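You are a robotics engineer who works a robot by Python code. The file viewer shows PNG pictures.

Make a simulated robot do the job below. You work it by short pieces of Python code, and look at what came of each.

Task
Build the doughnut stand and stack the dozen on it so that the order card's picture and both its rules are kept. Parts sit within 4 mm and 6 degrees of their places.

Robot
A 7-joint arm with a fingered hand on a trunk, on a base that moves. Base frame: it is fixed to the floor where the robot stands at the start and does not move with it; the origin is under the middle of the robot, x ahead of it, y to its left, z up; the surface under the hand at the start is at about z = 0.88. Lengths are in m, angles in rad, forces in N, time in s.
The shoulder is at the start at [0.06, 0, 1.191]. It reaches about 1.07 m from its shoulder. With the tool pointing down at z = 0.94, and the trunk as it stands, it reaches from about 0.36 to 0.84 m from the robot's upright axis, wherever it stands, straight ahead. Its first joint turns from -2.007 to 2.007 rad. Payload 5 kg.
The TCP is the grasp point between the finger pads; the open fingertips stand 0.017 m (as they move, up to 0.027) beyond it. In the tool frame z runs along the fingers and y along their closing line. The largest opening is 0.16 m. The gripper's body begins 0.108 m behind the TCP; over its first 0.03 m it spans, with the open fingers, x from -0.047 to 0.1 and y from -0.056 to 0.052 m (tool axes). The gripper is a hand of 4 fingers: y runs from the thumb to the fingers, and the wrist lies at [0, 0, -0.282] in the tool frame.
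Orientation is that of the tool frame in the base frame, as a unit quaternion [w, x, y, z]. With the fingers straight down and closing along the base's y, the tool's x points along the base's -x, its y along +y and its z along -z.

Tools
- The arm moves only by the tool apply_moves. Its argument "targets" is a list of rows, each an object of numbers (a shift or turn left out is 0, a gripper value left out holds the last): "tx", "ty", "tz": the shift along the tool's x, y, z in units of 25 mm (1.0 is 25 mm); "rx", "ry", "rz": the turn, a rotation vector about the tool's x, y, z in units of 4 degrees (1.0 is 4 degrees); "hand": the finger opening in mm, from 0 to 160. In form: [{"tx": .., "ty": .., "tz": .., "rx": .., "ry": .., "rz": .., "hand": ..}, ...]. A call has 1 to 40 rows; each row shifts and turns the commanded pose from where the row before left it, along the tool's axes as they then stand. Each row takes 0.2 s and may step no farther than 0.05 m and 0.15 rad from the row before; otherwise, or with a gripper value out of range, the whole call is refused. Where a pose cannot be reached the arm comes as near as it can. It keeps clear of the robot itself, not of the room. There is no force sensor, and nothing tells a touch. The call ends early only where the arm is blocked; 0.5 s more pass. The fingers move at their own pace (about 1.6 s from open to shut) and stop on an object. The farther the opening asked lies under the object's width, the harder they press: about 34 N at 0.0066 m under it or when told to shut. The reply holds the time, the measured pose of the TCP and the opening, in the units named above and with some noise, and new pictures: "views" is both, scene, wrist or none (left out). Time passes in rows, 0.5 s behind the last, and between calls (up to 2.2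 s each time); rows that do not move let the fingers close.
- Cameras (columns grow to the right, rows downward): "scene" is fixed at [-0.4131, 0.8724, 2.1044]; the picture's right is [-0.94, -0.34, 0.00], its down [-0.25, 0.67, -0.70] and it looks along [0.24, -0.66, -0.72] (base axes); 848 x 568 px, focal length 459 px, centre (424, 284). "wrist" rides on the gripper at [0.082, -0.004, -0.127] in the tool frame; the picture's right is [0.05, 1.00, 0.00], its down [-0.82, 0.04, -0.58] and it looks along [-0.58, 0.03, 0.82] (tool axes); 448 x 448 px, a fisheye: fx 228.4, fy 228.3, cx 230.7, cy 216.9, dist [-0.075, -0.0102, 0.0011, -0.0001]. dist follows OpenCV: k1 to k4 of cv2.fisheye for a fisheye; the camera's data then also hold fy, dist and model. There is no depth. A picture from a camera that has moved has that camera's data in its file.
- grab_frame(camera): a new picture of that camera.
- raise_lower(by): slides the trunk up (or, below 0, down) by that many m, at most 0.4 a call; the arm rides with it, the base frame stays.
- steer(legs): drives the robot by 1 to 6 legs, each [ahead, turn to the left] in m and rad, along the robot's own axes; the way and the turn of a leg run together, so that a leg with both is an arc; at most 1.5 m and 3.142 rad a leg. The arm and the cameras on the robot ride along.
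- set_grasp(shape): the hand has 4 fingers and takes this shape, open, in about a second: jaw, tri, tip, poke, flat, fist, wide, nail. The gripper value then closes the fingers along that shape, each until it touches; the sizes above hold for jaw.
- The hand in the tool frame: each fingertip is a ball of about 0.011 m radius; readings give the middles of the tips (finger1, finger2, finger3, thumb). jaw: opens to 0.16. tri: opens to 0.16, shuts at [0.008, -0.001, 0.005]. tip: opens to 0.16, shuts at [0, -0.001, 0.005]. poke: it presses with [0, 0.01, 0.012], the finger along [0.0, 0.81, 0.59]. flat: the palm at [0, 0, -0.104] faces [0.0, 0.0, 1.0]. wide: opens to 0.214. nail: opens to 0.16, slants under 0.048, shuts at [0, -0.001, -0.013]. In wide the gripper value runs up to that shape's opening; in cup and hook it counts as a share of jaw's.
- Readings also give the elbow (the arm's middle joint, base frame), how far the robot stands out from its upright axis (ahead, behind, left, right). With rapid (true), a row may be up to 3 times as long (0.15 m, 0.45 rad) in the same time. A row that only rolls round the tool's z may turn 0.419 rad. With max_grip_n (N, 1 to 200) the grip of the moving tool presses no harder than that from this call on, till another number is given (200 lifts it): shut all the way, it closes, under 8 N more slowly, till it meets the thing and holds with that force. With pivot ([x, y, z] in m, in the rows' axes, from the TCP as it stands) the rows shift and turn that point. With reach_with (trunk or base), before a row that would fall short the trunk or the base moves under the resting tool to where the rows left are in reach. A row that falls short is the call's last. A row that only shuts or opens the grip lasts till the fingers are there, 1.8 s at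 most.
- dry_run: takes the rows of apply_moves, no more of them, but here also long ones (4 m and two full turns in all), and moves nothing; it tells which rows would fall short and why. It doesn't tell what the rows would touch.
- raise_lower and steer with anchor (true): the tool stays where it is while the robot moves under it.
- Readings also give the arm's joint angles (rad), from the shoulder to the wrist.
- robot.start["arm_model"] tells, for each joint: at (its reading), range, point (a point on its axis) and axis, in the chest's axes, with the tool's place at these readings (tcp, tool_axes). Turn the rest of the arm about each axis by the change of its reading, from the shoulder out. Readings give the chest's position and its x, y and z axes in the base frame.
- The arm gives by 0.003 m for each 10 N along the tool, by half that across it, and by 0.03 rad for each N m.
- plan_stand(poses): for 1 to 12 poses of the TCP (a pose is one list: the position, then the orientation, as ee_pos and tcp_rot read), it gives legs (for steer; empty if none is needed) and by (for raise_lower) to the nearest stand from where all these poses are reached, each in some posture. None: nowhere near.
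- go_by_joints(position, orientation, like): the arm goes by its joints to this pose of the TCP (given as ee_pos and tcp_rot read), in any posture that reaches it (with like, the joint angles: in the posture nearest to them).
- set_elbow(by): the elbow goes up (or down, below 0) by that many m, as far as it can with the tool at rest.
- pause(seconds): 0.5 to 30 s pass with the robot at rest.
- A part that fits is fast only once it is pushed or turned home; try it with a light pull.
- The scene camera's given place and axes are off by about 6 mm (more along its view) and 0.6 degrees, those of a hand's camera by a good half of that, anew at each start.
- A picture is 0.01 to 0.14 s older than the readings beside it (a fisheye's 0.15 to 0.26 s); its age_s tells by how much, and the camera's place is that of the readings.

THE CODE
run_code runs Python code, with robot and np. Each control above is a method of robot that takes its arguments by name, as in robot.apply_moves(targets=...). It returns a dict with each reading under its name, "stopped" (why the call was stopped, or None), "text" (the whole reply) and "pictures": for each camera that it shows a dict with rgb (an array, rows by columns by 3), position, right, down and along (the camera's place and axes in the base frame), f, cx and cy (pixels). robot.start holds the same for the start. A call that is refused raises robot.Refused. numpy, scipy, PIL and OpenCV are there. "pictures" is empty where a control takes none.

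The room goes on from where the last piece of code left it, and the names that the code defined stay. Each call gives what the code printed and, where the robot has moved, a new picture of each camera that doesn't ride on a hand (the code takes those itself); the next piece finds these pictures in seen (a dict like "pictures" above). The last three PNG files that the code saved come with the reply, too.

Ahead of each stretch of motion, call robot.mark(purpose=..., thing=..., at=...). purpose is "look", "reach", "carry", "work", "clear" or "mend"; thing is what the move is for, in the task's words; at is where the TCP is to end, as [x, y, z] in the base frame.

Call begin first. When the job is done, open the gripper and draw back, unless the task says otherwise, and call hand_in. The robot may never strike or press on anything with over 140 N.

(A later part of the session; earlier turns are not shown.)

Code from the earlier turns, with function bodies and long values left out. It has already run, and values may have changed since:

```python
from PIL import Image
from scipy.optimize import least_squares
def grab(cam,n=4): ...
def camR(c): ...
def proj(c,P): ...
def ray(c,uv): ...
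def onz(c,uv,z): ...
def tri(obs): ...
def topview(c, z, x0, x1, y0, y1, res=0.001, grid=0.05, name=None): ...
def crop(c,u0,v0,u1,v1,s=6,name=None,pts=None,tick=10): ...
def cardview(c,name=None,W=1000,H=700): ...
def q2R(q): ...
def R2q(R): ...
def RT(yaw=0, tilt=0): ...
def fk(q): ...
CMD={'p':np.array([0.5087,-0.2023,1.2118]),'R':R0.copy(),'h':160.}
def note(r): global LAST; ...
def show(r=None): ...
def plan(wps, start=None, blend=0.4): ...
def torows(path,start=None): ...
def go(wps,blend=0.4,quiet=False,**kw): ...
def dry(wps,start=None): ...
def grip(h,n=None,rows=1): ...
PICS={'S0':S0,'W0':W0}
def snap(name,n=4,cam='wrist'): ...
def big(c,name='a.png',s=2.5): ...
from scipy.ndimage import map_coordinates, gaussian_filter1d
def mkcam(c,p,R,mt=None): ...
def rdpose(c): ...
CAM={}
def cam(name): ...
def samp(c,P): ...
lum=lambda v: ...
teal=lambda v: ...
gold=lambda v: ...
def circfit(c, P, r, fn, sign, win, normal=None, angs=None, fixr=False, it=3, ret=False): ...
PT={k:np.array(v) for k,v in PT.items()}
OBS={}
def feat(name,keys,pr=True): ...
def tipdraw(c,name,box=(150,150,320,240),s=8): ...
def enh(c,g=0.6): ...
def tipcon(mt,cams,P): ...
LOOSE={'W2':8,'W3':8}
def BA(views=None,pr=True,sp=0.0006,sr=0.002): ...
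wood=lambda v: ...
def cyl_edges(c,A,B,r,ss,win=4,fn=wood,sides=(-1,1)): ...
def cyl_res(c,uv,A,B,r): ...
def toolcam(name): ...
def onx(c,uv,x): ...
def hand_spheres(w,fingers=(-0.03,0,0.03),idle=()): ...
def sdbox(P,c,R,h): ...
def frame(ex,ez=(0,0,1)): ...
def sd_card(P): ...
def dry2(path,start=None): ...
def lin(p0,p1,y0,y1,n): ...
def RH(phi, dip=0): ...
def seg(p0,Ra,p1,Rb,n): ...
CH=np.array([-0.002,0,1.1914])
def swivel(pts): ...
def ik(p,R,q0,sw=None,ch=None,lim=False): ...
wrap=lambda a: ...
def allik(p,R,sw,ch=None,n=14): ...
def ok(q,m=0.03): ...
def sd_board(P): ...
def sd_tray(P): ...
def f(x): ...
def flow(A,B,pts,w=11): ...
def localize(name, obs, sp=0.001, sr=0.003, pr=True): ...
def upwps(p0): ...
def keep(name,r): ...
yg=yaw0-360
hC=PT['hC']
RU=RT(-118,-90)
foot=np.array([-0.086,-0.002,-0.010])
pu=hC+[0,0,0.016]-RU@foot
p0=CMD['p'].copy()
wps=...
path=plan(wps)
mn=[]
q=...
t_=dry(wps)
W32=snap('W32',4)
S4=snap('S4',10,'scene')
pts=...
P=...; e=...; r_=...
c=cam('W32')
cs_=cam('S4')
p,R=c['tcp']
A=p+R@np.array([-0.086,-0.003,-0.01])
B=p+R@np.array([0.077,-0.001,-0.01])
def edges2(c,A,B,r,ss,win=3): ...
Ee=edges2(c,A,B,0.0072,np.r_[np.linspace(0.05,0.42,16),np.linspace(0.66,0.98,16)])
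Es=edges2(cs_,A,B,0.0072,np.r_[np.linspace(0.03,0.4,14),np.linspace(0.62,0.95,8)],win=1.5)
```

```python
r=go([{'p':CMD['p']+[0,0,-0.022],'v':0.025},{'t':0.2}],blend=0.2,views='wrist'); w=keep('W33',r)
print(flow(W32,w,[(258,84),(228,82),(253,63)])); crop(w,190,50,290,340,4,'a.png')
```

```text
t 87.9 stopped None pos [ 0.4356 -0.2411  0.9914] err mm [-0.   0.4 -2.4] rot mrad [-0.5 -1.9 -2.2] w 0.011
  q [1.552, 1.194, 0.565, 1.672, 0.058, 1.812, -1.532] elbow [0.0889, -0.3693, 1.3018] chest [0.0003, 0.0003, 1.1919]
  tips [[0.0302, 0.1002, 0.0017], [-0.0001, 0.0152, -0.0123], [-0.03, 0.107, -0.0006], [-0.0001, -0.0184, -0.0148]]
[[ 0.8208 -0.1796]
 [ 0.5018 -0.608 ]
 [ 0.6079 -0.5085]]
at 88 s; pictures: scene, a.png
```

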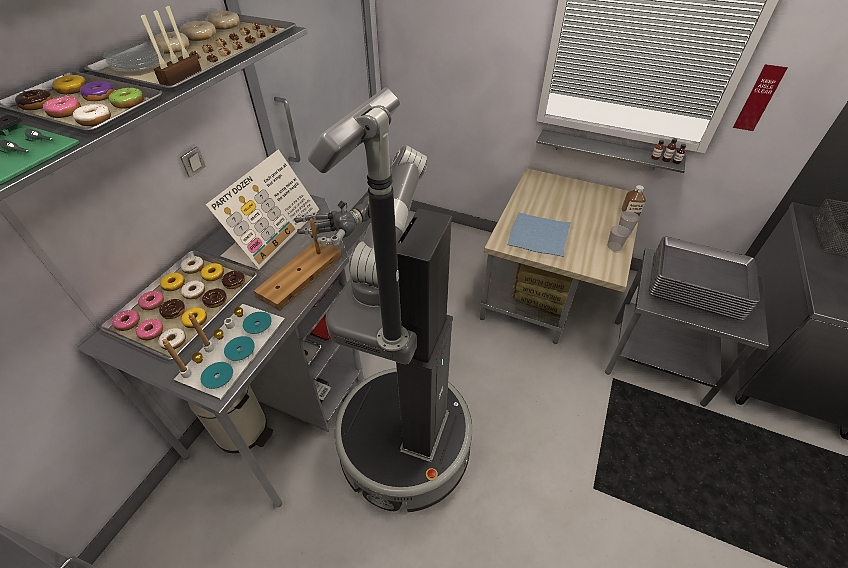

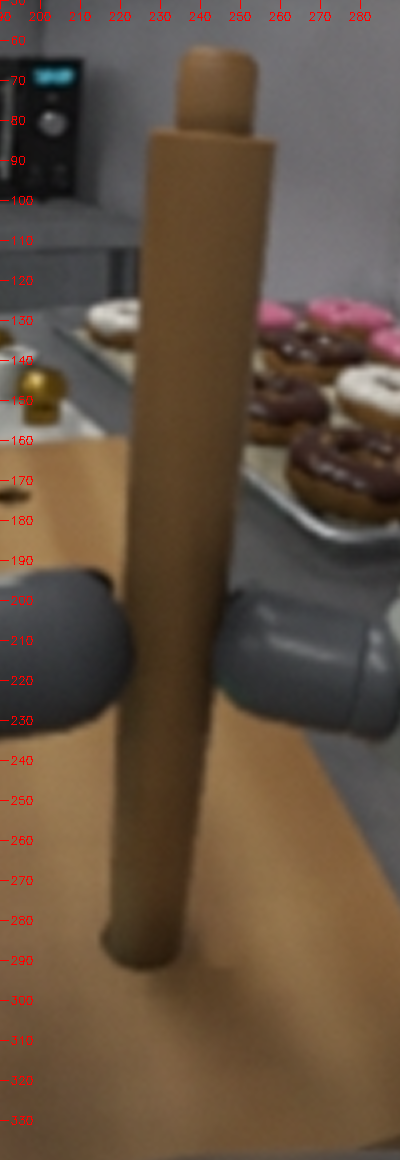

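```python
r=go([{'p':CMD['p']+[0,0,-0.019]-0.0004*RU[:,1],'v':0.025},{'t':0.2}],blend=0.2,views='wrist'); w2=keep('W34',r)
print(flow(w,w2,[(258,84),(228,82),(253,63)])); crop(w2,190,40,290,320,4,'a.png')
```

```text
t 89.5 stopped None pos [ 0.4347 -0.2411  0.9756] err mm [-0.6  0.2  0.8] rot mrad [-1.  -3.9  2.1] w 0.0103
  q [1.543, 1.232, 0.555, 1.646, 0.047, 1.805, -1.541] elbow [0.0923, -0.3758, 1.2871] chest [0.0001, 0.0003, 1.1919]
  tips [[0.0302, 0.1002, 0.0017], [0.0003, 0.0137, -0.0117], [-0.03, 0.107, -0.0006], [-0.0001, -0.0184, -0.0148]]
[[-1.1151 -8.1858]
 [-1.067  -7.1273]
 [-0.8608 -6.3641]]
at 90 s; pictures: scene, a.png
```

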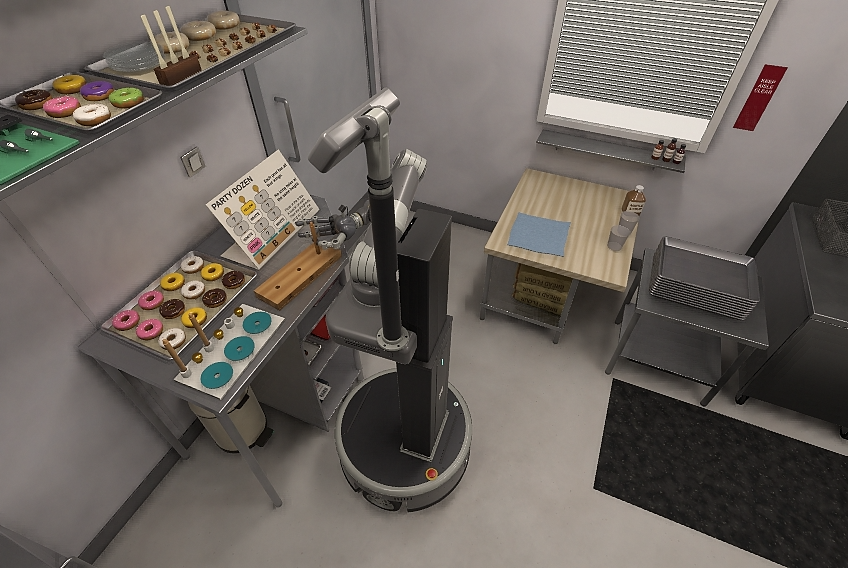

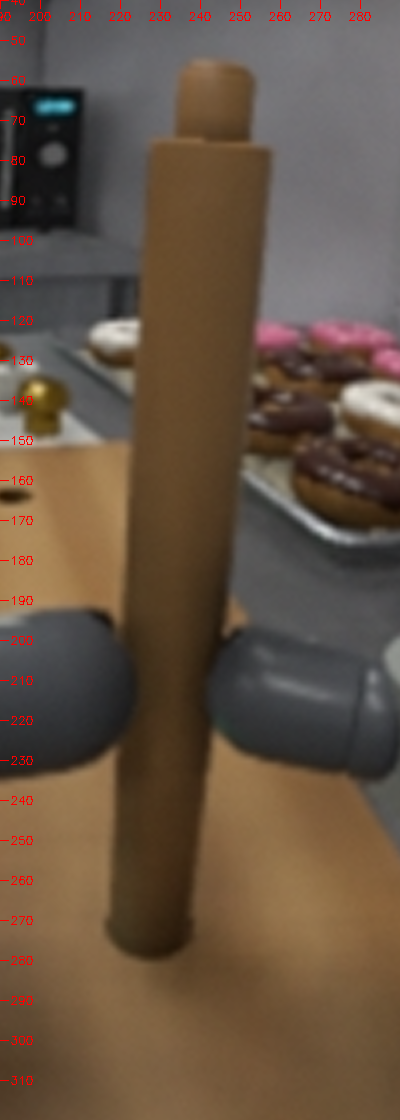

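```python
ims=[]
for v,k in [('W7','hC'),('W7','hB'),('W2','hA'),('W1','hB')]:
    c=cam(v); uv=proj(c,PT[k]); a=np.radians(np.arange(0,360,15)); ring=np.stack([np.cos(a),np.sin(a),0*a],1)*0.008
    u0,v0=int(uv[0])-11,int(uv[1])-11
    e=dict(c); e['rgb']=np.clip((c['rgb'].astype(float)-10)*2.6,0,255).astype(np.uint8)
    i1=crop(e,u0,v0,u0+22,v0+22,15,tick=0)
    i2=crop(e,u0,v0,u0+22,v0+22,15,tick=0,pts=np.r_[proj(c,PT[k]+ring),proj(c,PT[k]+ring-[0,0,0.024])])
    ims.append(np.vstack([i1,i2]))
Image.fromarray(np.hstack(ims)).save('a.png')
```

```text
at 90 s; pictures: a.png
```

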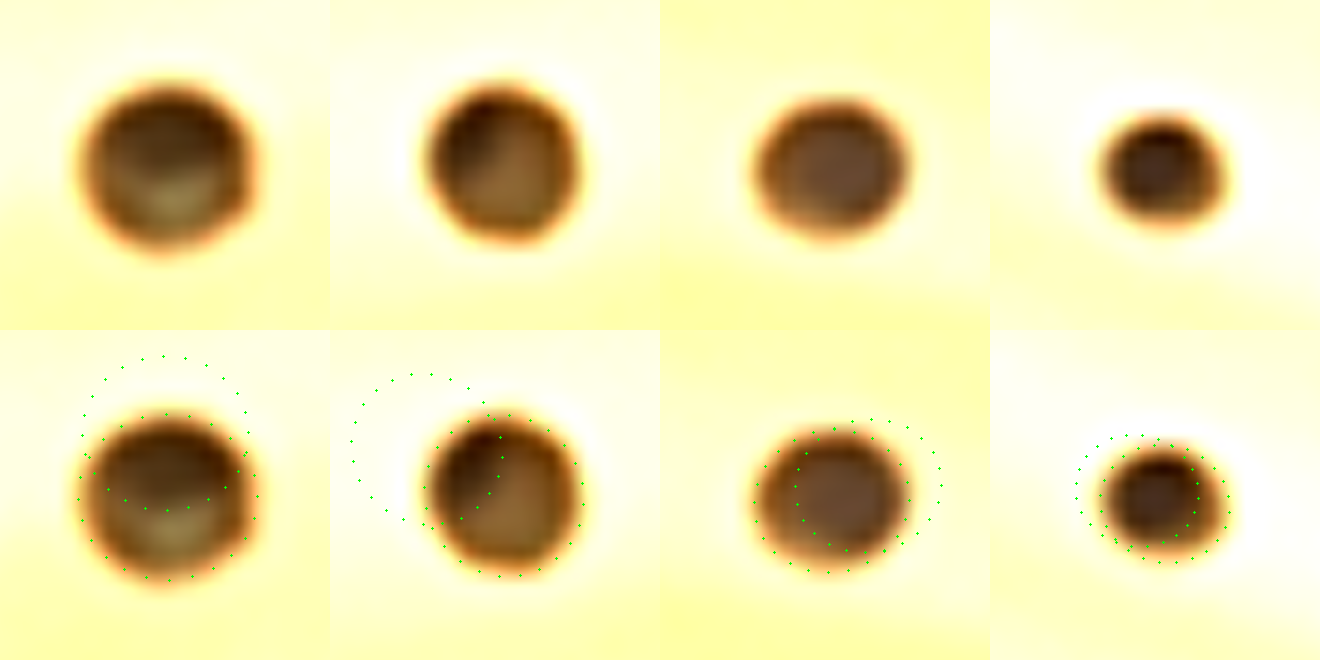

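```python
GZ=-0.0122
def side_tcp(P,R): return np.array(P,float)-R@np.array([0,-0.001,GZ])
R3=RH(-55); P3=np.array([0.5545,0.365,0.989])
pre=side_tcp(P3,R3)-R3[:,2]*0.05
p0=CMD['p'].copy()
w1=[{'h':38.,'t':0.2},{'t':0.2},{'p':p0-RU[:,2]*0.03+[0,0,0.03],'v':0.1},{'p':p0-RU[:,2]*0.035+[0.01,0,0.14],'R':RT(-108,-72)},
    {'p':[0.45,-0.15,1.15],'R':RT(-55,-25),'w':0.72},{'p':[0.45,0.02,1.15],'R':RT(10,-10),'w':0.72}]
w2=[{'p':[0.44,0.22,1.15],'R':RT(75,-35),'w':0.72},{'p':[0.47,0.385,1.12],'R':RT(115,-72),'w':0.72},{'p':pre+[0,0,0.03],'R':R3,'v':0.15,'w':0.6},{'p':pre,'v':0.1},{'t':0.4}]
path=plan(w1+w2); print(len(path)); q=np.array(LAST['joint angles'])
def sd_post(P,c,z0=0.89,z1=1.069):
    d=np.hypot(P[:,0]-c[0],P[:,1]-c[1])-0.0075; dz=P[:,2]-z1; return np.where(dz>0,np.hypot(np.maximum(d,0),dz),d)
def nail_spheres(w):
    hs=hand_spheres(w,(0,),(-0.03,0.03)); hs[:,2]=np.minimum(hs[:,2],-0.004); return np.r_[hs,[[0,0,-0.17,0.058],[0,0,-0.22,0.055],[0,0,-0.282,0.065]]]
for i,(p,R,h) in enumerate(path):
    q,e=ik(p,R,q); hs=nail_spheres(h/1000); P=p+hs[:,:3]@R.T
    if i%2==0: print(np.round(q,2),[round(float((sd_post(P,c_)-hs[:,3]).min()*1000)) for c_ in (PT['hC'],PT['t2'],P3)],np.round(fk(q)[2][3]+CH,2))
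RB=RH(-72); pB=side_tcp(np.r_[PT['hB'][:2],0.992],RB); pA=side_tcp(np.r_[PT['hA'][:2],0.992],RB)
chain=path[::3]+[path[-1]]+seg(pre,R3,side_tcp(P3,R3),R3,1)+seg(side_tcp(P3,R3),R3,np.array([0.43,0.27,1.04]),RH(-62),2)+seg(np.array([0.43,0.27,1.04]),RH(-62),pB+[0,0,0.04],RB,4)+seg(pB+[0,0,0.04],RB,pB,RB,1)
print(len(chain),dry2(chain))
```

```text
48
[ 1.54  1.23  0.55  1.64  0.05  1.8  -1.54] [12, 491, 592] [ 0.09 -0.38  1.29]
[ 1.54  1.23  0.56  1.64  0.04  1.81 -1.54] [11, 495, 596] [ 0.09 -0.37  1.29]
[ 1.57  1.17  0.57  1.63  0.    1.88 -1.52] [17, 517, 617] [ 0.08 -0.37  1.31]
[ 1.53  0.95  0.61  1.62 -0.08  1.94 -1.44] [19, 527, 627] [ 0.09 -0.33  1.39]
[ 1.47  0.8   0.66  1.6  -0.22  1.98 -1.42] [44, 520, 620] [ 0.11 -0.3   1.44]
[ 1.39  0.71  0.71  1.61 -0.34  1.94 -1.46] [50, 472, 574] [ 0.13 -0.27  1.47]
[ 1.31  0.6   0.76  1.65 -0.44  1.89 -1.48] [64, 414, 515] [ 0.15 -0.23  1.49]
[ 1.23  0.49  0.81  1.7  -0.53  1.83 -1.47] [82, 359, 459] [ 0.15 -0.19  1.52]
[ 1.15  0.4   0.87  1.76 -0.61  1.77 -1.5 ] [103, 304, 403] [ 0.16 -0.15  1.54]
[ 1.12  0.35  0.95  1.82 -0.63  1.72 -1.62] [127, 253, 349] [ 0.16 -0.13  1.55]
[ 1.08  0.3   1.04  1.88 -0.64  1.65 -1.73] [156, 212, 309] [ 0.15 -0.1   1.55]
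[ 1.05  0.25  1.13  1.93 -0.65  1.59 -1.84] [191, 170, 261] [ 0.15 -0.08  1.56]
[ 0.95  0.25  1.2   1.94 -0.72  1.58 -1.93] [236, 149, 228] [ 0.15 -0.07  1.56]
[ 0.69  0.36  1.17  1.88 -0.93  1.74 -1.99] [290, 148, 210] [ 0.2  -0.07  1.55]
[ 0.43  0.47  1.12  1.79 -1.12  1.92 -2.13] [344, 159, 207] [ 0.25 -0.05  1.53]
[ 0.18  0.55  1.05  1.7  -1.3   2.1  -2.32] [399, 136, 196] [ 0.28 -0.01  1.51]
[-0.08  0.63  0.94  1.6  -1.48  2.27 -2.56] [454, 101, 158] [0.3  0.05 1.49]
[-0.41  0.72  0.72  1.47 -1.73  2.47 -2.81] [511, 82, 110] [0.3  0.13 1.46]
[-0.73  0.81  0.45  1.32 -1.94  2.61 -3.1 ] [541, 93, 75] [0.27 0.22 1.43]
[-0.98  0.94  0.22  1.19 -2.08  2.65 -3.34] [567, 126, 61] [0.24 0.28 1.39]
[-1.05  1.09  0.14  1.13 -2.18  2.61 -3.37] [570, 126, 37] [0.23 0.32 1.34]
[-1.08  1.25  0.07  1.04 -2.26  2.56 -3.35] [566, 111, 31] [0.24 0.34 1.27]
[-1.08  1.36  0.06  0.97 -2.28  2.55 -3.33] [566, 107, 33] [0.24 0.34 1.23]
[-1.08  1.37  0.06  0.96 -2.28  2.55 -3.33] [566, 107, 33] [0.24 0.34 1.23]
25 would fall short: row 13, 14, 15, 16, 17, 18 (row 13: joint 7 at its end (1 is at the shoulder); short by 0.004 m and 0.035 rad; another posture of the arm reaches the last pose; with reach_with the robot looks for a place from which the rows are in reach)
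fingertips at the last pose, as now bent (base frame): [[0.363, -0.186, 1.022], [0.44, -0.147, 0.991], [0.355, -0.186, 0.962], [0.471, -0.134, 0.991]]
at 90 s; pictures: scene
```

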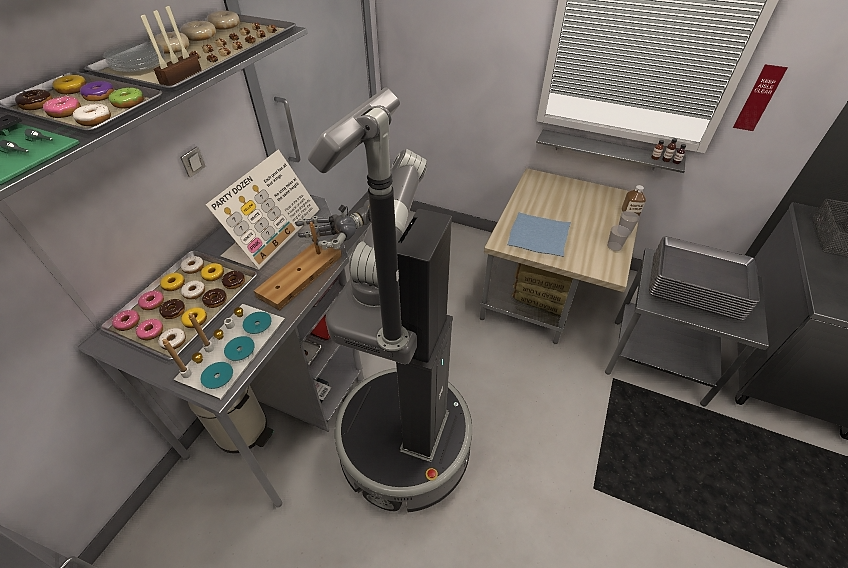

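```python
for phi in (-25,-32,-40):
    R3=RH(phi); pre=side_tcp(P3,R3)-R3[:,2]*0.045
    w2=[{'p':[0.44,0.2,1.15],'R':RT(70,-35),'w':0.72},{'p':[0.46,0.365,1.115],'R':RT(phi+160,-70),'w':0.72},{'p':pre+[0,0,0.03],'R':R3,'v':0.15,'w':0.6},{'p':pre,'v':0.1},{'t':0.4}]
    path=plan(w1+w2); 
    chain=path[::3]+[path[-1]]+seg(pre,R3,side_tcp(P3,R3),R3,1)+seg(side_tcp(P3,R3),R3,np.array([0.43,0.27,1.04]),RH(-58),2)+seg(np.array([0.43,0.27,1.04]),RH(-58),pB+[0,0,0.04],RB,4)+seg(pB+[0,0,0.04],RB,pB,RB,1)
    print(phi,len(path),len(chain),dry2(chain).split('\n')[0])
    print([(np.round(q,2).tolist()) for sw in (0,0.4) for q in allik(side_tcp(P3,R3),R3,sw,n=6) if q[5]>0])
```

```text
-25 50 26 every row is in reach
[[-1.09, 1.08, -0.0, 1.69, -2.22, 1.89, -2.55], [-1.41, 1.14, -0.41, 1.69, -1.78, 1.49, -2.41]]
-32 49 26 every row is in reach
[[-1.09, 1.12, -0.0, 1.57, -2.14, 1.96, -2.66], [-1.39, 1.18, -0.41, 1.57, -1.68, 1.59, -2.55]]
-40 49 26 would fall short: row 14, 15 (row 14: joint 7 at its end (1 is at the shoulder); short by 0.025 m and 0.157 rad; another posture of the arm reaches the last pose; with reach_with the robot looks for a place from which the rows are in reach)
[[-1.08, 1.17, -0.0, 1.42, -2.09, 2.06, -2.81], [-1.35, 1.23, -0.4, 1.42, -1.61, 1.72, -2.72]]
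at 90 s; pictures: scene
```

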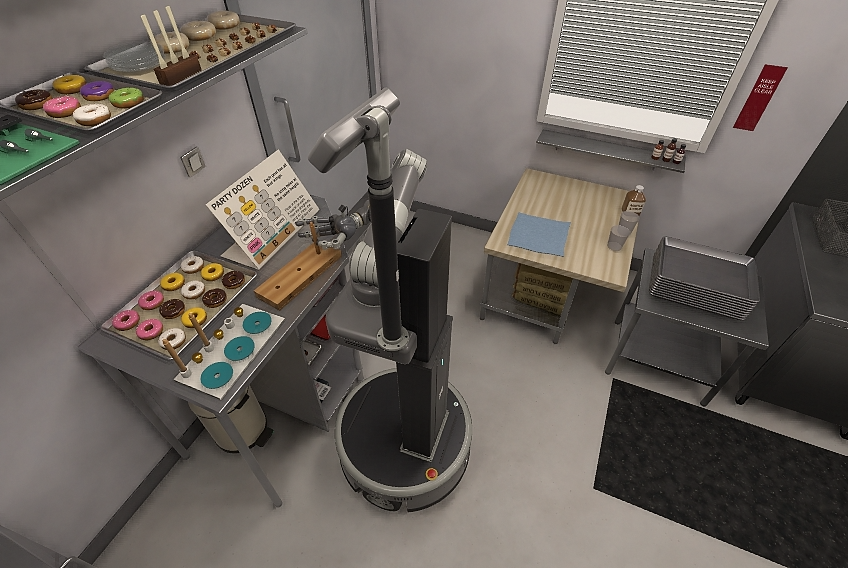

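```python
phi=-30; R3=RH(phi); pre=side_tcp(P3,R3)-R3[:,2]*0.045
wa=w1[:4]
wb=w1[4:]+[{'p':[0.44,0.2,1.15],'R':RT(70,-35),'w':0.72},{'p':[0.46,0.365,1.115],'R':RT(phi+160,-70),'w':0.72},{'p':pre+[0,0,0.03],'R':R3,'v':0.15,'w':0.6},{'p':pre,'v':0.1},{'t':0.3}]
pa=plan(wa); st={'p':pa[-1][0],'R':pa[-1][1],'h':38.}; pb=plan(wb,st); print(len(pa),len(pb))
mn=np.array([[float((sd_post(p+nail_spheres(h/1000)[:,:3]@R.T,c_)-nail_spheres(h/1000)[:,3]).min()*1000) for c_ in (PT['hC'],PT['t2'],P3)] for p,R,h in pa[2:]+pb]); print(mn.min(0))
assert len(pb)<=40
robot.mark(purpose='clear',thing='post 1',at=[float(v) for v in pa[-1][0]])
r=go(wa,views='wrist'); w=keep('W35',r); big(w,'b.png',2)
robot.mark(purpose='reach',thing='post 3',at=[float(v) for v in side_tcp(P3,R3)])
r=go(wb); W36=snap('W36'); big(W36)
```

```text
9 42
[11.4911 79.0894 28.6169]
Traceback (most recent call last):
  File "code62", line 7, in <module>
    assert len(pb)<=40
           ^^^^^^^^^^^
AssertionError
at 90 s; pictures: none, as the robot has not moved
```

```python
def gopath(path,quiet=False,**kw):
    rows=torows(path); assert len(rows)<=40,len(rows)
    r=robot.apply_moves(targets=rows,**kw); CMD.update(p=path[-1][0],R=path[-1][1],h=path[-1][2]); note(r)
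    if not quiet: show(r)
    if r['stopped'] or 'short' in r['text']: print('!!!',r['text'])
    return r
wa=w1[:3]+[{'p':p0-RU[:,2]*0.035+[0.012,0.02,0.15],'R':RT(-100,-64),'w':0.72}]
wb=w1[4:]+[{'p':[0.44,0.2,1.15],'R':RT(70,-35),'w':0.73},{'p':[0.46,0.365,1.115],'R':RT(phi+160,-70),'w':0.73},{'p':pre+[0,0,0.03],'R':R3,'v':0.18,'w':0.7},{'p':pre,'v':0.12},{'t':0.2}]
pa=plan(wa); st={'p':pa[-1][0],'R':pa[-1][1],'h':38.}; pb=plan(wb,st); print(len(pa),len(pb))
mn=np.array([[float((sd_post(p+nail_spheres(h/1000)[:,:3]@R.T,c_)-nail_spheres(h/1000)[:,3]).min()*1000) for c_ in (PT['hC'],PT['t2'],P3)] for p,R,h in pa[2:]+pb]); print(mn.min(0))
assert len(pb)<=40 and mn.min()>6
robot.mark(purpose='clear',thing='post 1',at=[float(v) for v in pa[-1][0]])
r=gopath(pa,views='wrist'); w=keep('W35',r); big(w,'b.png',2)
robot.mark(purpose='reach',thing='post 3',at=[float(v) for v in side_tcp(P3,R3)])
r=gopath(pb); W36=snap('W36'); big(W36)
```

```text
10 39
[11.4797 79.0894 28.6169]
t 93.0 stopped None pos [ 0.4304 -0.2518  1.124 ] err mm [-0.4  0.4 -0.8] rot mrad [ 1.  -1.  -3.1] w 0.0374
  q [1.449, 0.775, 0.651, 1.597, -0.251, 1.998, -1.396] elbow [0.121, -0.2875, 1.4458] chest [0.0001, 0.0002, 1.1919]
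  tips [[0.0298, 0.1249, -0.0154], [0.0007, 0.0289, -0.0113], [-0.0298, 0.1241, -0.0155], [-0.0007, -0.0321, -0.0141]]
t 101.0 stopped None pos [0.5256 0.3815 0.9892] err mm [0.  1.  0.2] rot mrad [ 0.4  1.4 -5.8] w 0.0374
  q [-1.063, 1.117, 0.138, 1.592, -2.286, 2.128, -2.735] elbow [0.2335, 0.3196, 1.3245] chest [0.0001, -0.0004, 1.1901]
  tips [[0.0298, 0.1249, -0.0154], [0.0007, 0.0289, -0.0113], [-0.0303, 0.1243, -0.0153], [-0.0007, -0.0321, -0.0141]]
at 101 s; pictures: scene, b.png, a.png
```

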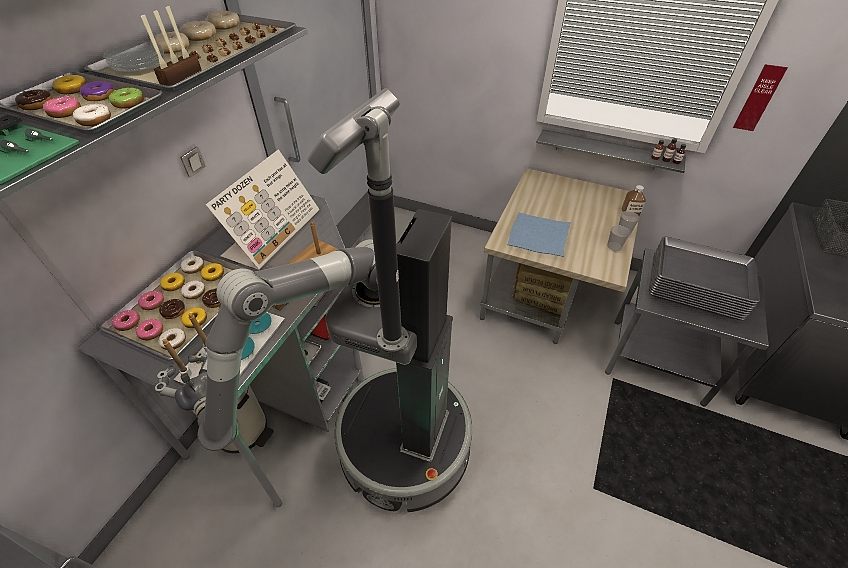

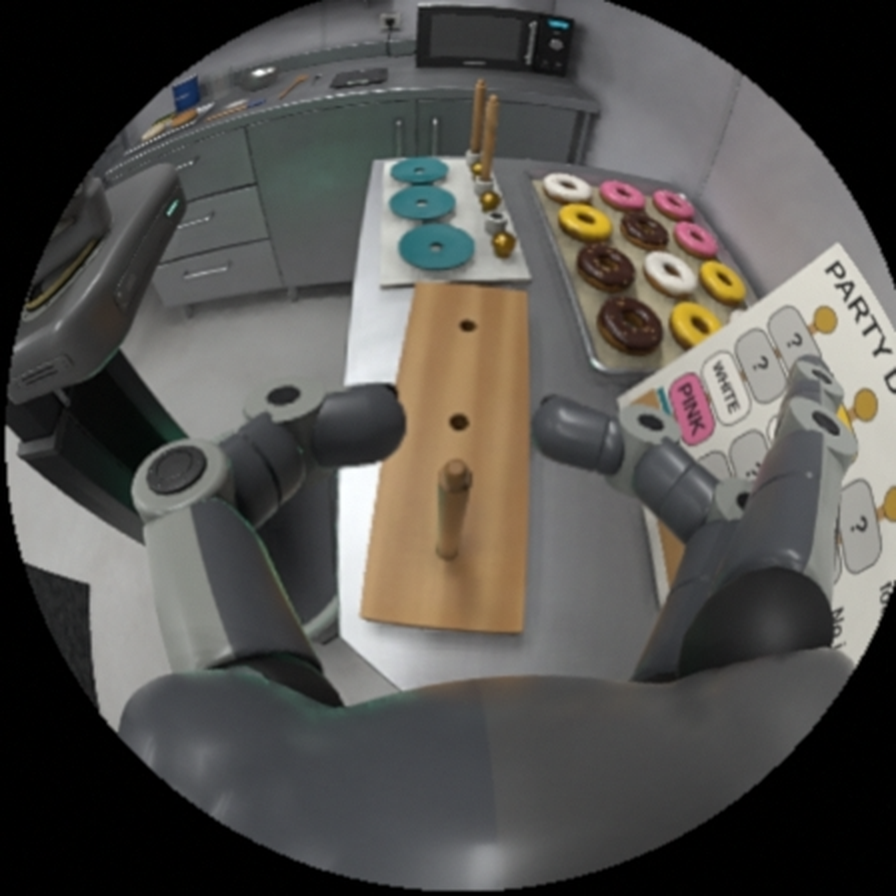

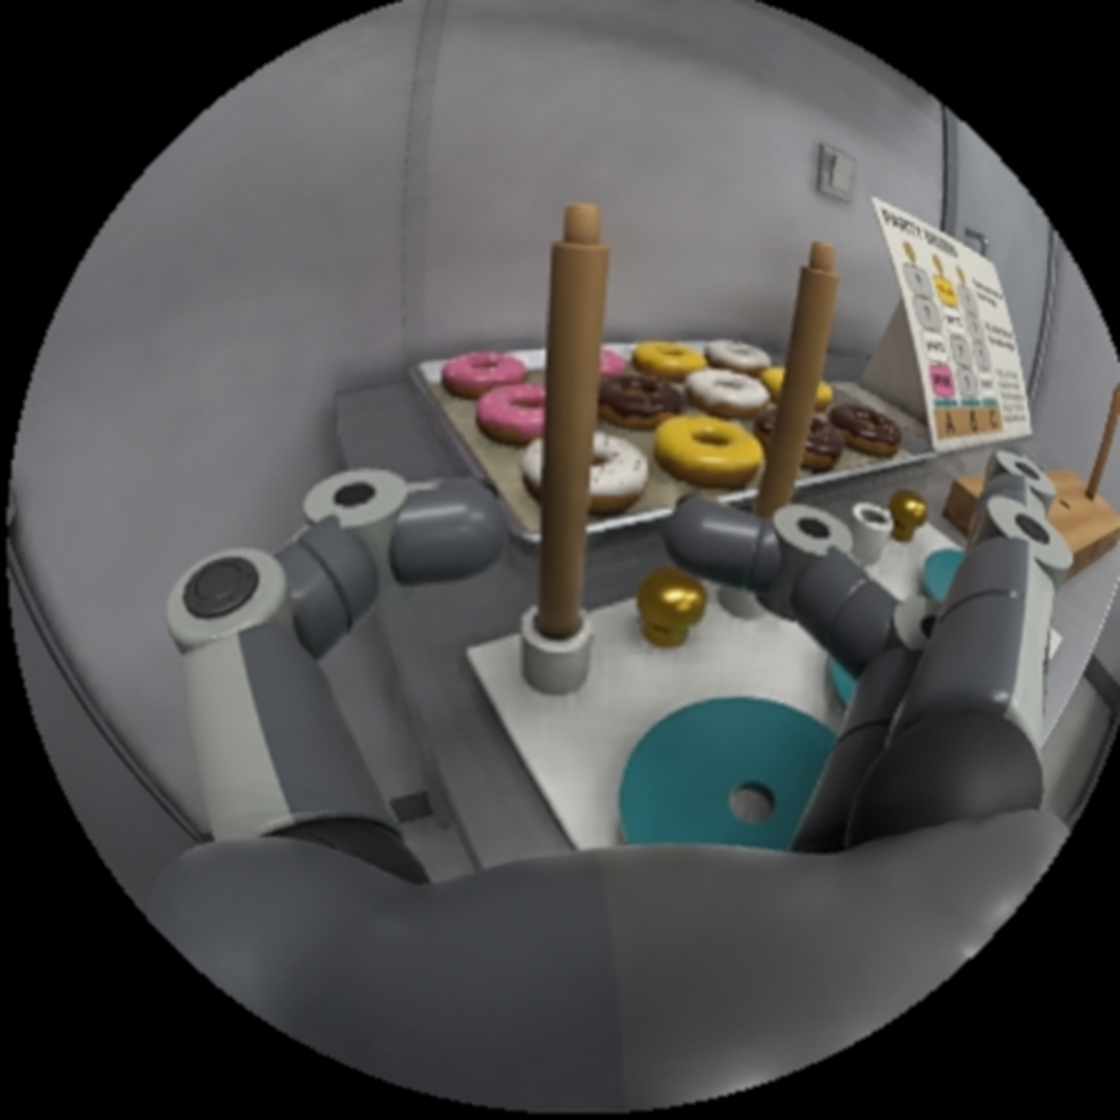

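```python
def fitpost_tool(name,y0,z0,xr=(-0.07,0.062),skip=None,r=0.0075,draw=None,win=4):
    c=toolcam(name); A=np.array([xr[0],y0,z0]);B=np.array([xr[1],y0,z0])
    ss=np.linspace(0,1,40)
    if skip: xs=xr[0]+(xr[1]-xr[0])*ss; ss=ss[(xs<skip[0])|(xs>skip[1])]
    for w_ in (win,2.5):
        Ee=edges2(c,A,B,r,ss,win=w_)
        o=least_squares(lambda x:cyl_res(c,Ee,np.r_[A[0],x[:2]],np.r_[B[0],x[2:]],r),np.r_[A[1:],B[1:]],loss='cauchy',f_scale=0.3,x_scale=0.001)
        A=np.r_[A[0],o.x[:2]];B=np.r_[B[0],o.x[2:]]
    if draw: crop(c,180,50,290,330,4,draw,pts=Ee)
    at=lambda x:A+(B-A)*(x-A[0])/(B[0]-A[0])
    print(name,'low',A,'mid',at(0),'high',B,'res',np.median(abs(o.fun))); return at
at=fitpost_tool('W36',-0.004,0.031,xr=(-0.066,0.06),draw='a.png')
c=cam('W36'); p,R=rdpose(PICS['W36']); print(p+R@at(0),p+R@at(0.078))
P,r_,e=circfit(c,PT['k3'],0.0137,gold,-1,0.004,normal=1); print('k3',P-PT['k3'],r_,e); uvk=proj(c,P)
print(tri([(c,np.array([233.2,82.3])),(cam('W32'),OBS[('W32','t3')]),(cam('W4'),OBS[('W4','t3')])]))
print(tri([(c,np.array([329.2,96.8])),(cam('W32'),OBS[('W32','t2')]),(cam('W4'),OBS[('W4','t2')])]))
```

```text
W36 low [-0.066  -0.0058  0.0283] mid [ 0.     -0.0059  0.0252] high [ 0.06   -0.0059  0.0224] res 0.18948106731182024
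[0.5503 0.3739 0.9892] [0.5473 0.3757 1.0672]
k3 [ 0.0003  0.0028 -0.0023] 0.014239562528431645 0.00038730191272876024
(array([0.5555, 0.3704, 1.0663]), [array([ 0.48, -1.31]), array([-0.1 ,  0.52]), array([0.25, 0.79])])
(array([0.5521, 0.2647, 1.0672]), [array([ 0.63, -1.18]), array([0.05, 0.67]), array([0.63, 0.76])])
at 101 s; pictures: a.png
```

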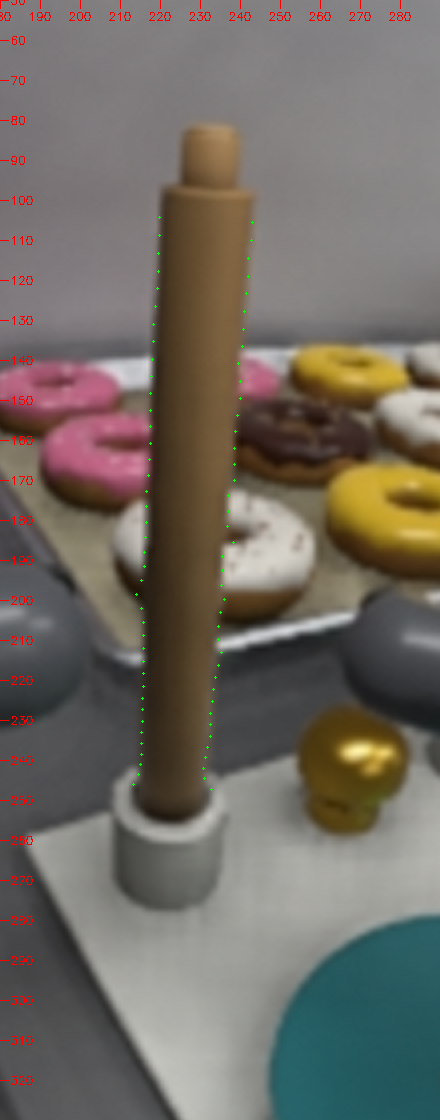

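```python
c=cam('W36')
OBS[('W36','t3')]=np.array([233.0,81.2]); OBS[('W36','t2')]=np.array([329.3,96.2])
P,r_,e,pts=circfit(c,onz(c,(268.2,240.3),PT['k3'][2]),0.014,gold,-1,0.003,normal=1,ret=True); print(r_,e,proj(c,P)); OBS[('W36','k3')]=np.array([268.2,240.4])
OBS[('W36','k1')]=np.array([362.6,204.0])
P,r_,e,pts2=circfit(c,PT['s3'],0.0477,teal,-1,0.008,angs=np.arange(-50,100,4),fixr=True,ret=True); print(P-PT['s3'],e); OBS[('W36','s3')]=proj(c,P)
crop(c,180,185,380,345,6,'a.png',pts=np.r_[proj(c,pts),proj(c,pts2),[OBS[('W36','k1')],OBS[('W36','k3')]]])
LOOSE['W36']=1.5
BA()
c=cam('W36');p,R=c['tcp']; print('t3 in tool',R.T@(PT['t3']-p),'cup front',R.T@(onz(c,(221.7,276.8),PT['cm'][2])-p),'cup sides',R.T@(onz(c,(208.6,266),PT['cm'][2])-p),R.T@(onz(c,(235,267),PT['cm'][2])-p))
```

```text
0.01400685898832195 0.0003614177118946996 [267.9391 239.8511]
[-0.0018  0.0036  0.    ] 7.593761694282136e-05
cost 41.2 260 mount d mm [-4.4756 -2.4125  0.5141] mrad [  5.5688  -1.2841 -11.8927] sd [0.6 0.5 0.8 1.4 1.8 1.6]
S0 [ 1.8 -0.6 -1.6 -2.6 -2.8 -6. ] {}
W1 [ 0.4 -0.2  0.3  1.2 -1.2 -1. ] {'t2': (0.5, 0.1)}
W2 [-0.  -1.4 -1.1 -1.4 -1.3 -1.1] {'cb': (-0.2, -0.5)}
W3 [-1.8 -4.6  0.6 -4.1  1.3 -0.1] {'t1': (-0.1, -0.4), 't2': (0.2, 1.1)}
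W32 [ 0.4 -1.7 -1.6 -2.7  2.1 -4.4] {'k1': (0.0, 0.7), 't2': (0.0, 0.7), 't3': (-0.1, 0.4)}
W36 [ 0.2 -1.1  0.2 -2.4 -1.8  0.1] {'t2': (0.5, 0.4)}
W4 [-0.4  0.4  1.  -0.9  1.4  1. ] {'t3': (0.1, 0.5)}
W7 [-0.3  0.1 -0.2  0.   0.7 -0.1] {}
W8 [ 0.1  0.7 -0.7  1.2 -1.3  1. ] {'cb': (-0.7, 0.1)}
cb [0.5501 0.0119 0.9139] [0.6 0.7 1. ]
cm [0.5721 0.0595 0.8874] [0.7 0.7 1.1]
hA [ 0.4786 -0.0343  0.915 ] [0.5 0.5 0.7]
hB [ 0.4542 -0.1415  0.9151] [0.5 0.5 0.7]
hC [ 0.4295 -0.2489  0.9152] [0.6 0.5 0.7]
k1 [0.5464 0.1079 0.9091] [0.5 0.5 0.8]
k2 [0.5502 0.2128 0.9081] [0.6 0.5 1.1]
k3 [0.5535 0.314  0.9081] [0.7 0.6 0.7]
s1 [0.4656 0.1212 0.899 ] [0.5 0.5 0.7]
s2 [0.458  0.2333 0.8989] [0.6 0.5 0.7]
s3 [0.4611 0.3427 0.899 ] [0.7 0.7 0.7]
t1 [0.5486 0.1605 1.0657] [0.9 0.6 1.3]
t2 [0.5516 0.2643 1.0664] [0.7 0.8 0.9]
t3 [0.5551 0.3698 1.0659] [0.9 0.9 0.8]
t3 in tool [ 0.0765 -0.0055  0.0308] cup front [-0.102  -0.0052  0.0213] cup sides [-0.102  -0.0194  0.0352] [-0.1021  0.0084  0.0358]
at 101 s; pictures: a.png
```

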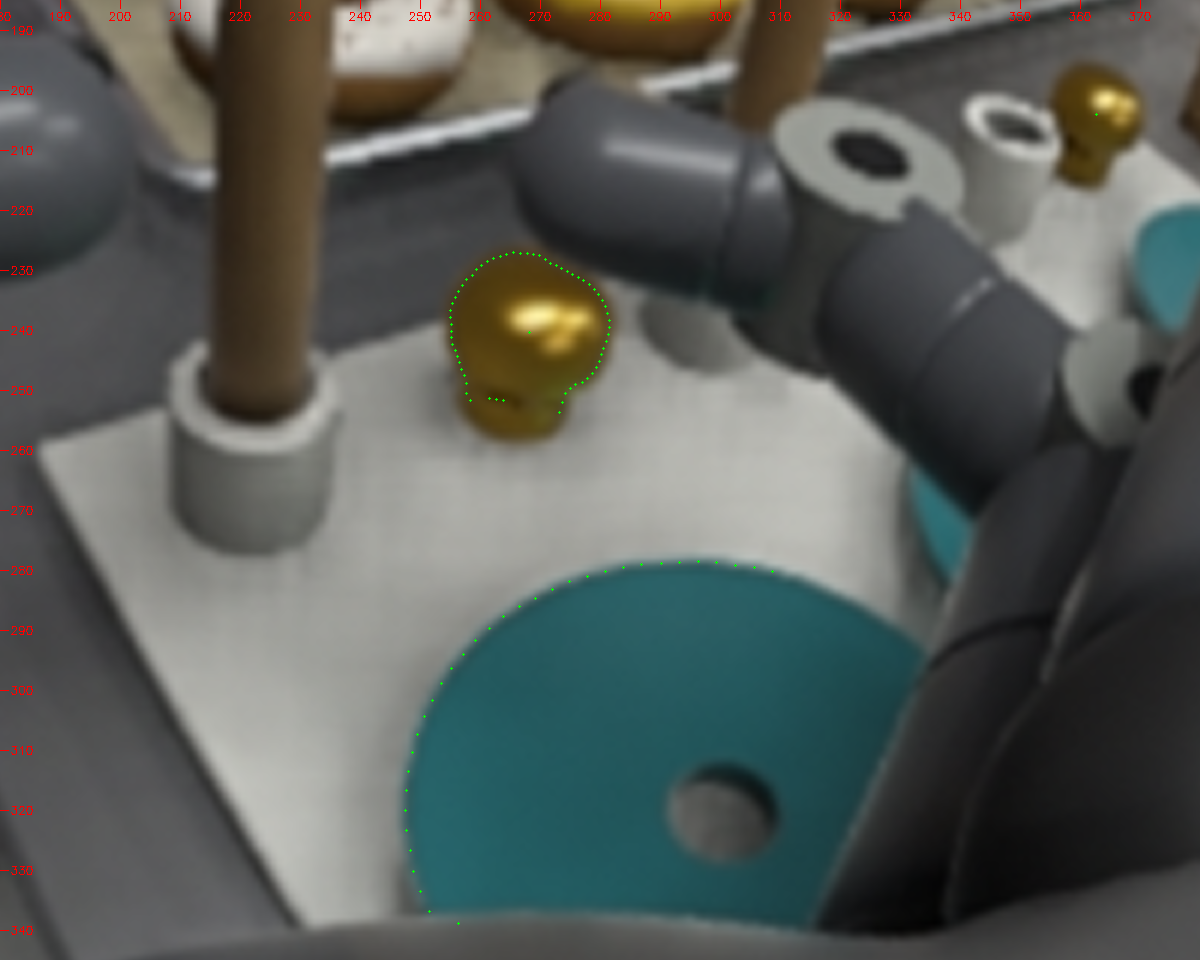

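```python
tgt=CMD['p']+R3@np.array([0,-0.0046,0.044])
r=go([{'p':CMD['p']+R3@np.array([0,-0.004,0.02]),'v':0.06},{'p':tgt,'v':0.05,'h':26.},{'t':0.4}],views='wrist'); w=keep('W37',r)
at=fitpost_tool('W37',-0.001,-0.012,xr=(-0.066,0.06),skip=(-0.015,0.02),draw='a.png')
at=fitpost_tool('W32',-0.001,-0.012,xr=(-0.066,0.06),skip=(-0.015,0.02))
c=toolcam('W37'); crop(w,190,50,290,330,4,'b.png')
```

```text
t 103.1 stopped None pos [0.5671 0.3623 0.9874] err mm [ 1.1 -0.2 -1.6] rot mrad [ 0. -0.  0.] w 0.0263
  q [-1.002, 1.114, 0.115, 1.59, -2.299, 2.051, -2.702] elbow [0.2558, 0.3096, 1.3269] chest [0.0003, -0.0005, 1.1901]
  tips [[0.0295, 0.1238, -0.0144], [-0.0001, 0.0231, -0.0115], [-0.0302, 0.1245, -0.0158], [0.0, -0.0256, -0.0147]]
W37 low [-0.066  -0.0019 -0.0069] mid [ 0.     -0.0019 -0.0131] high [ 0.06   -0.0019 -0.0187] res 0.1899596111513388
W32 low [-0.066  -0.0013 -0.0121] mid [ 0.     -0.0012 -0.0133] high [ 0.06   -0.0011 -0.0145] res 0.11254141732270012
at 103 s; pictures: scene, a.png, b.png
```

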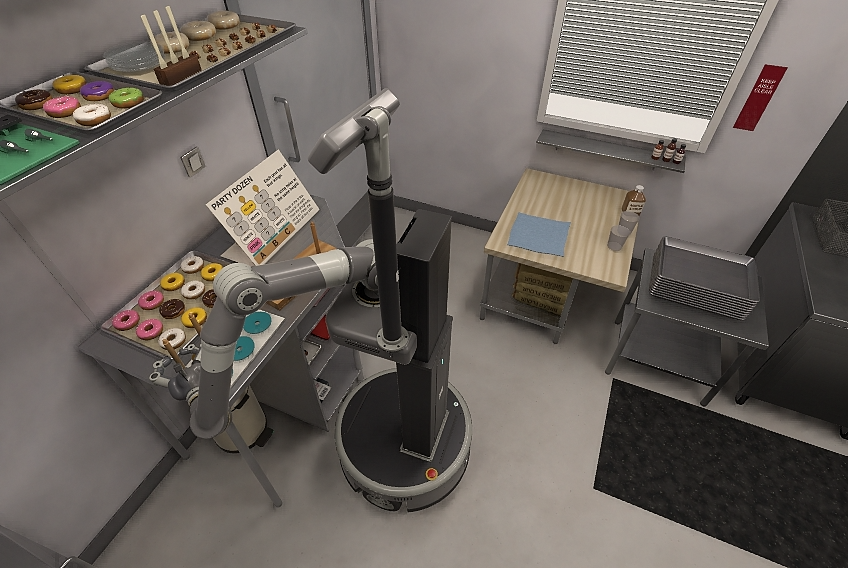

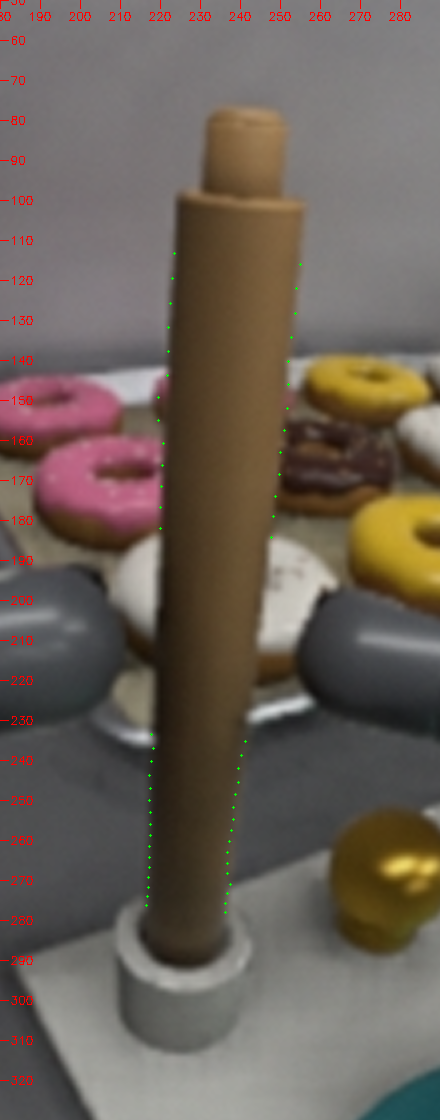

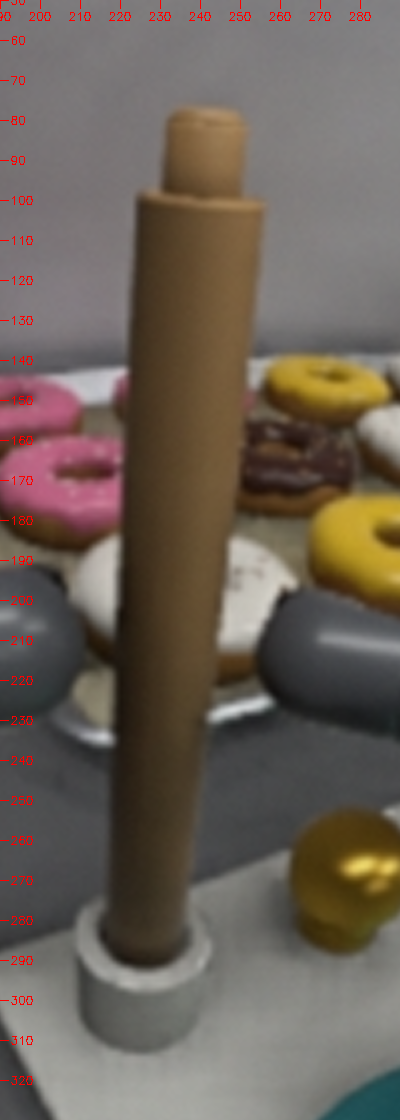

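```python
c=cam('W37');p,R=rdpose(PICS['W37']); print('cup front',R.T@(onz(c,(225,312.6),PT['cm'][2])-p),'t3',R.T@(PT['t3']-p))
r=robot.apply_moves(targets=[{'hand':0},{'tx':0},{'tx':0}],max_grip_n=5,views='wrist'); CMD['h']=0.; note(r); show(r); Wa=keep('W38',r)
robot.mark(purpose='carry',thing='post 3',at=[float(v) for v in pB])
r=go([{'p':CMD['p']+[0,0,0.016],'v':0.03},{'t':0.6}],blend=0.2,views='wrist'); Wb=keep('W39',r)
pts=[(255,101),(225,100),(251,79),(160,198),(305,208)]
print(flow(w,Wa,pts[:3])); print(flow(Wa,Wb,pts))
o=np.hstack([crop(enh(x),165,55,315,325,3) for x in (w,Wa,Wb)]); Image.fromarray(o).save('a.png')
```

```text
cup front [-0.1    -0.001  -0.0229] t3 [ 0.0785 -0.0005 -0.0141]
t 104.8 stopped None pos [0.5671 0.3624 0.9874] err mm [ 1.1 -0.1 -1.6] rot mrad [ 0. -0.  0.] w 0.0122
  q [-1.002, 1.114, 0.115, 1.59, -2.299, 2.051, -2.702] elbow [0.2558, 0.3096, 1.3269] chest [0.0003, -0.0005, 1.1901]
  tips [[0.0298, 0.1061, -0.0005], [-0.0002, 0.015, -0.0125], [-0.03, 0.1067, -0.0008], [0.0008, -0.0196, -0.0137]]
t 106.4 stopped None pos [0.5664 0.3623 1.0043] err mm [ 0.4 -0.2 -0.7] rot mrad [-0. -0.  0.] w 0.0122
  q [-1.005, 1.077, 0.11, 1.611, -2.288, 2.044, -2.712] elbow [0.2449, 0.3094, 1.3388] chest [0.0003, -0.0005, 1.1901]
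  tips [[0.0293, 0.0995, 0.0025], [-0.0002, 0.015, -0.0125], [-0.03, 0.1015, 0.002], [0.0008, -0.0196, -0.0137]]
[[ 2.8745  0.2785]
 [ 2.6525 -0.1343]
 [ 2.1298  0.1151]]
[[ 0.0976  0.0135]
 [ 0.7827  0.2221]
 [ 1.1834  0.1403]
 [ 0.5523  0.0111]
 [ 0.1671 -0.0678]]
at 106 s; pictures: scene, a.png
```

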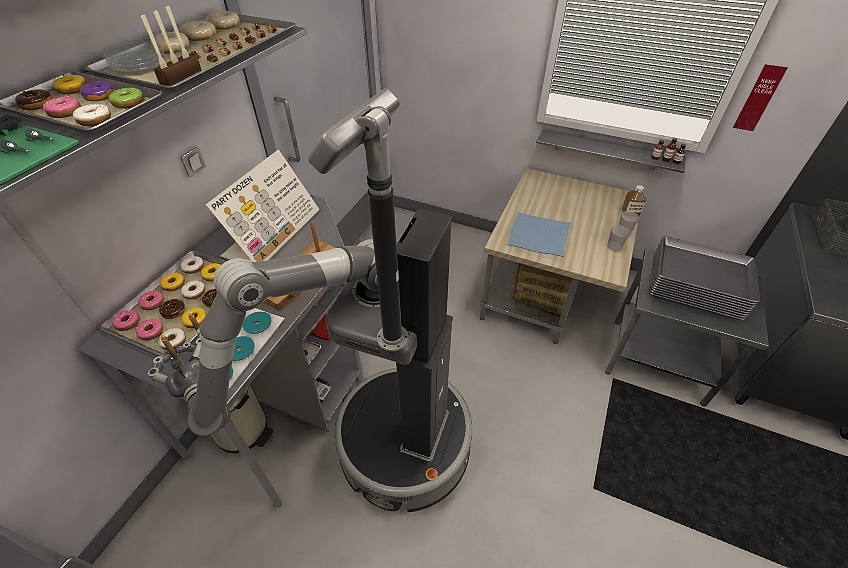

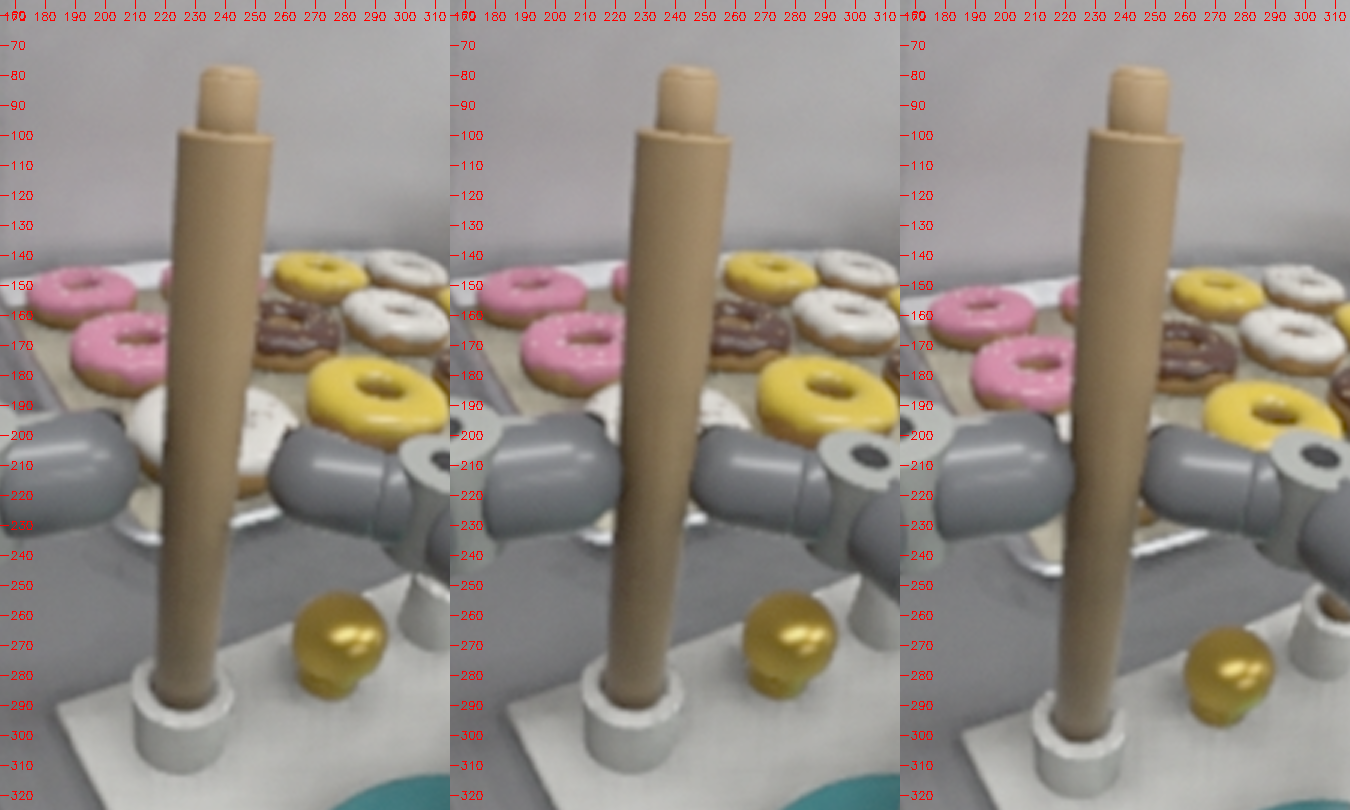

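```python
r=robot.apply_moves(targets=[{'tx':0}]*8,views='wrist'); note(r); Wc=keep('W40',r); fl=flow(Wb,Wc,[(258,101),(228,100),(254,79),(160,198),(305,208)]); print(r['grip_width'],fl)
foot=np.array([-0.1,-0.001,-0.0115])
RB=RH(-72); pB0=PT['hB']+[0,0,0.013]-RB@foot
p0=CMD['p'].copy()
wps=[{'p':[p0[0],p0[1],1.04],'v':0.06},{'p':[0.47,0.345,1.045],'R':RH(-42),'v':0.15},{'p':[0.425,0.24,1.045],'R':RH(-58),'v':0.16},{'p':[0.43,0.05,1.045],'R':RH(-68),'v':0.18},{'p':pB0+[0,0,0.012],'R':RB,'v':0.18},{'p':pB0,'v':0.05},{'t':0.5}]
path=plan(wps); hs=nail_spheres(0.012); hs=np.r_[hs,[[0.03,0.1,0.002,0.011],[-0.03,0.1,0.002,0.011],[0.03,0.095,-0.02,0.011]]]
mn=np.array([[float((sd_post(p+hs[:,:3]@R.T,c_)-hs[:,3]).min()*1000) for c_ in (PT['hC'],PT['t2'])] for p,R,h in path]); print(len(path),mn.min(0)); t_=dry(wps); print(t_)
if np.abs(fl).max()<1.6 and 'every row' in t_ and mn.min()>10:
    r=gopath(path,views='wrist'); w=keep('W41',r); big(w); crop(w,190,250,280,340,10,'b.png'); print(flow(Wc,w,[(258,101),(228,100),(254,79),(160,198),(305,208)]))
```

```text
0.0122 [[-0.0586  0.1082]
 [ 0.0137  0.0033]
 [-0.0609 -0.0347]
 [-0.0015  0.0012]
 [ 0.0131 -0.0003]]
27 [72.346  16.9508]
every row is in reach
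fingertips at the last pose, as now bent (base frame): [[0.363, -0.186, 1.057], [0.439, -0.146, 1.027], [0.362, -0.186, 0.997], [0.472, -0.134, 1.027]]
t 113.6 stopped None pos [ 0.4576 -0.1542  1.0272] err mm [ 0.8 -1.5 -0.9] rot mrad [-4.3  1.3  1. ] w 0.0119
  q [-0.374, 0.831, -0.019, 2.365, -2.133, 1.89, -2.124] elbow [0.3515, 0.1129, 1.4213] chest [0.0003, -0.0007, 1.1901]
  tips [[0.0293, 0.0995, 0.0025], [-0.0002, 0.015, -0.0125], [-0.0301, 0.1001, 0.0023], [0.0008, -0.0196, -0.0137]]
[[-0.1362 -0.3452]
 [-0.287   0.2766]
 [ 0.0263  0.3395]
 [ 0.2558  0.0861]
 [-0.5116  0.0539]]
at 114 s; pictures: scene, a.png, b.png
```

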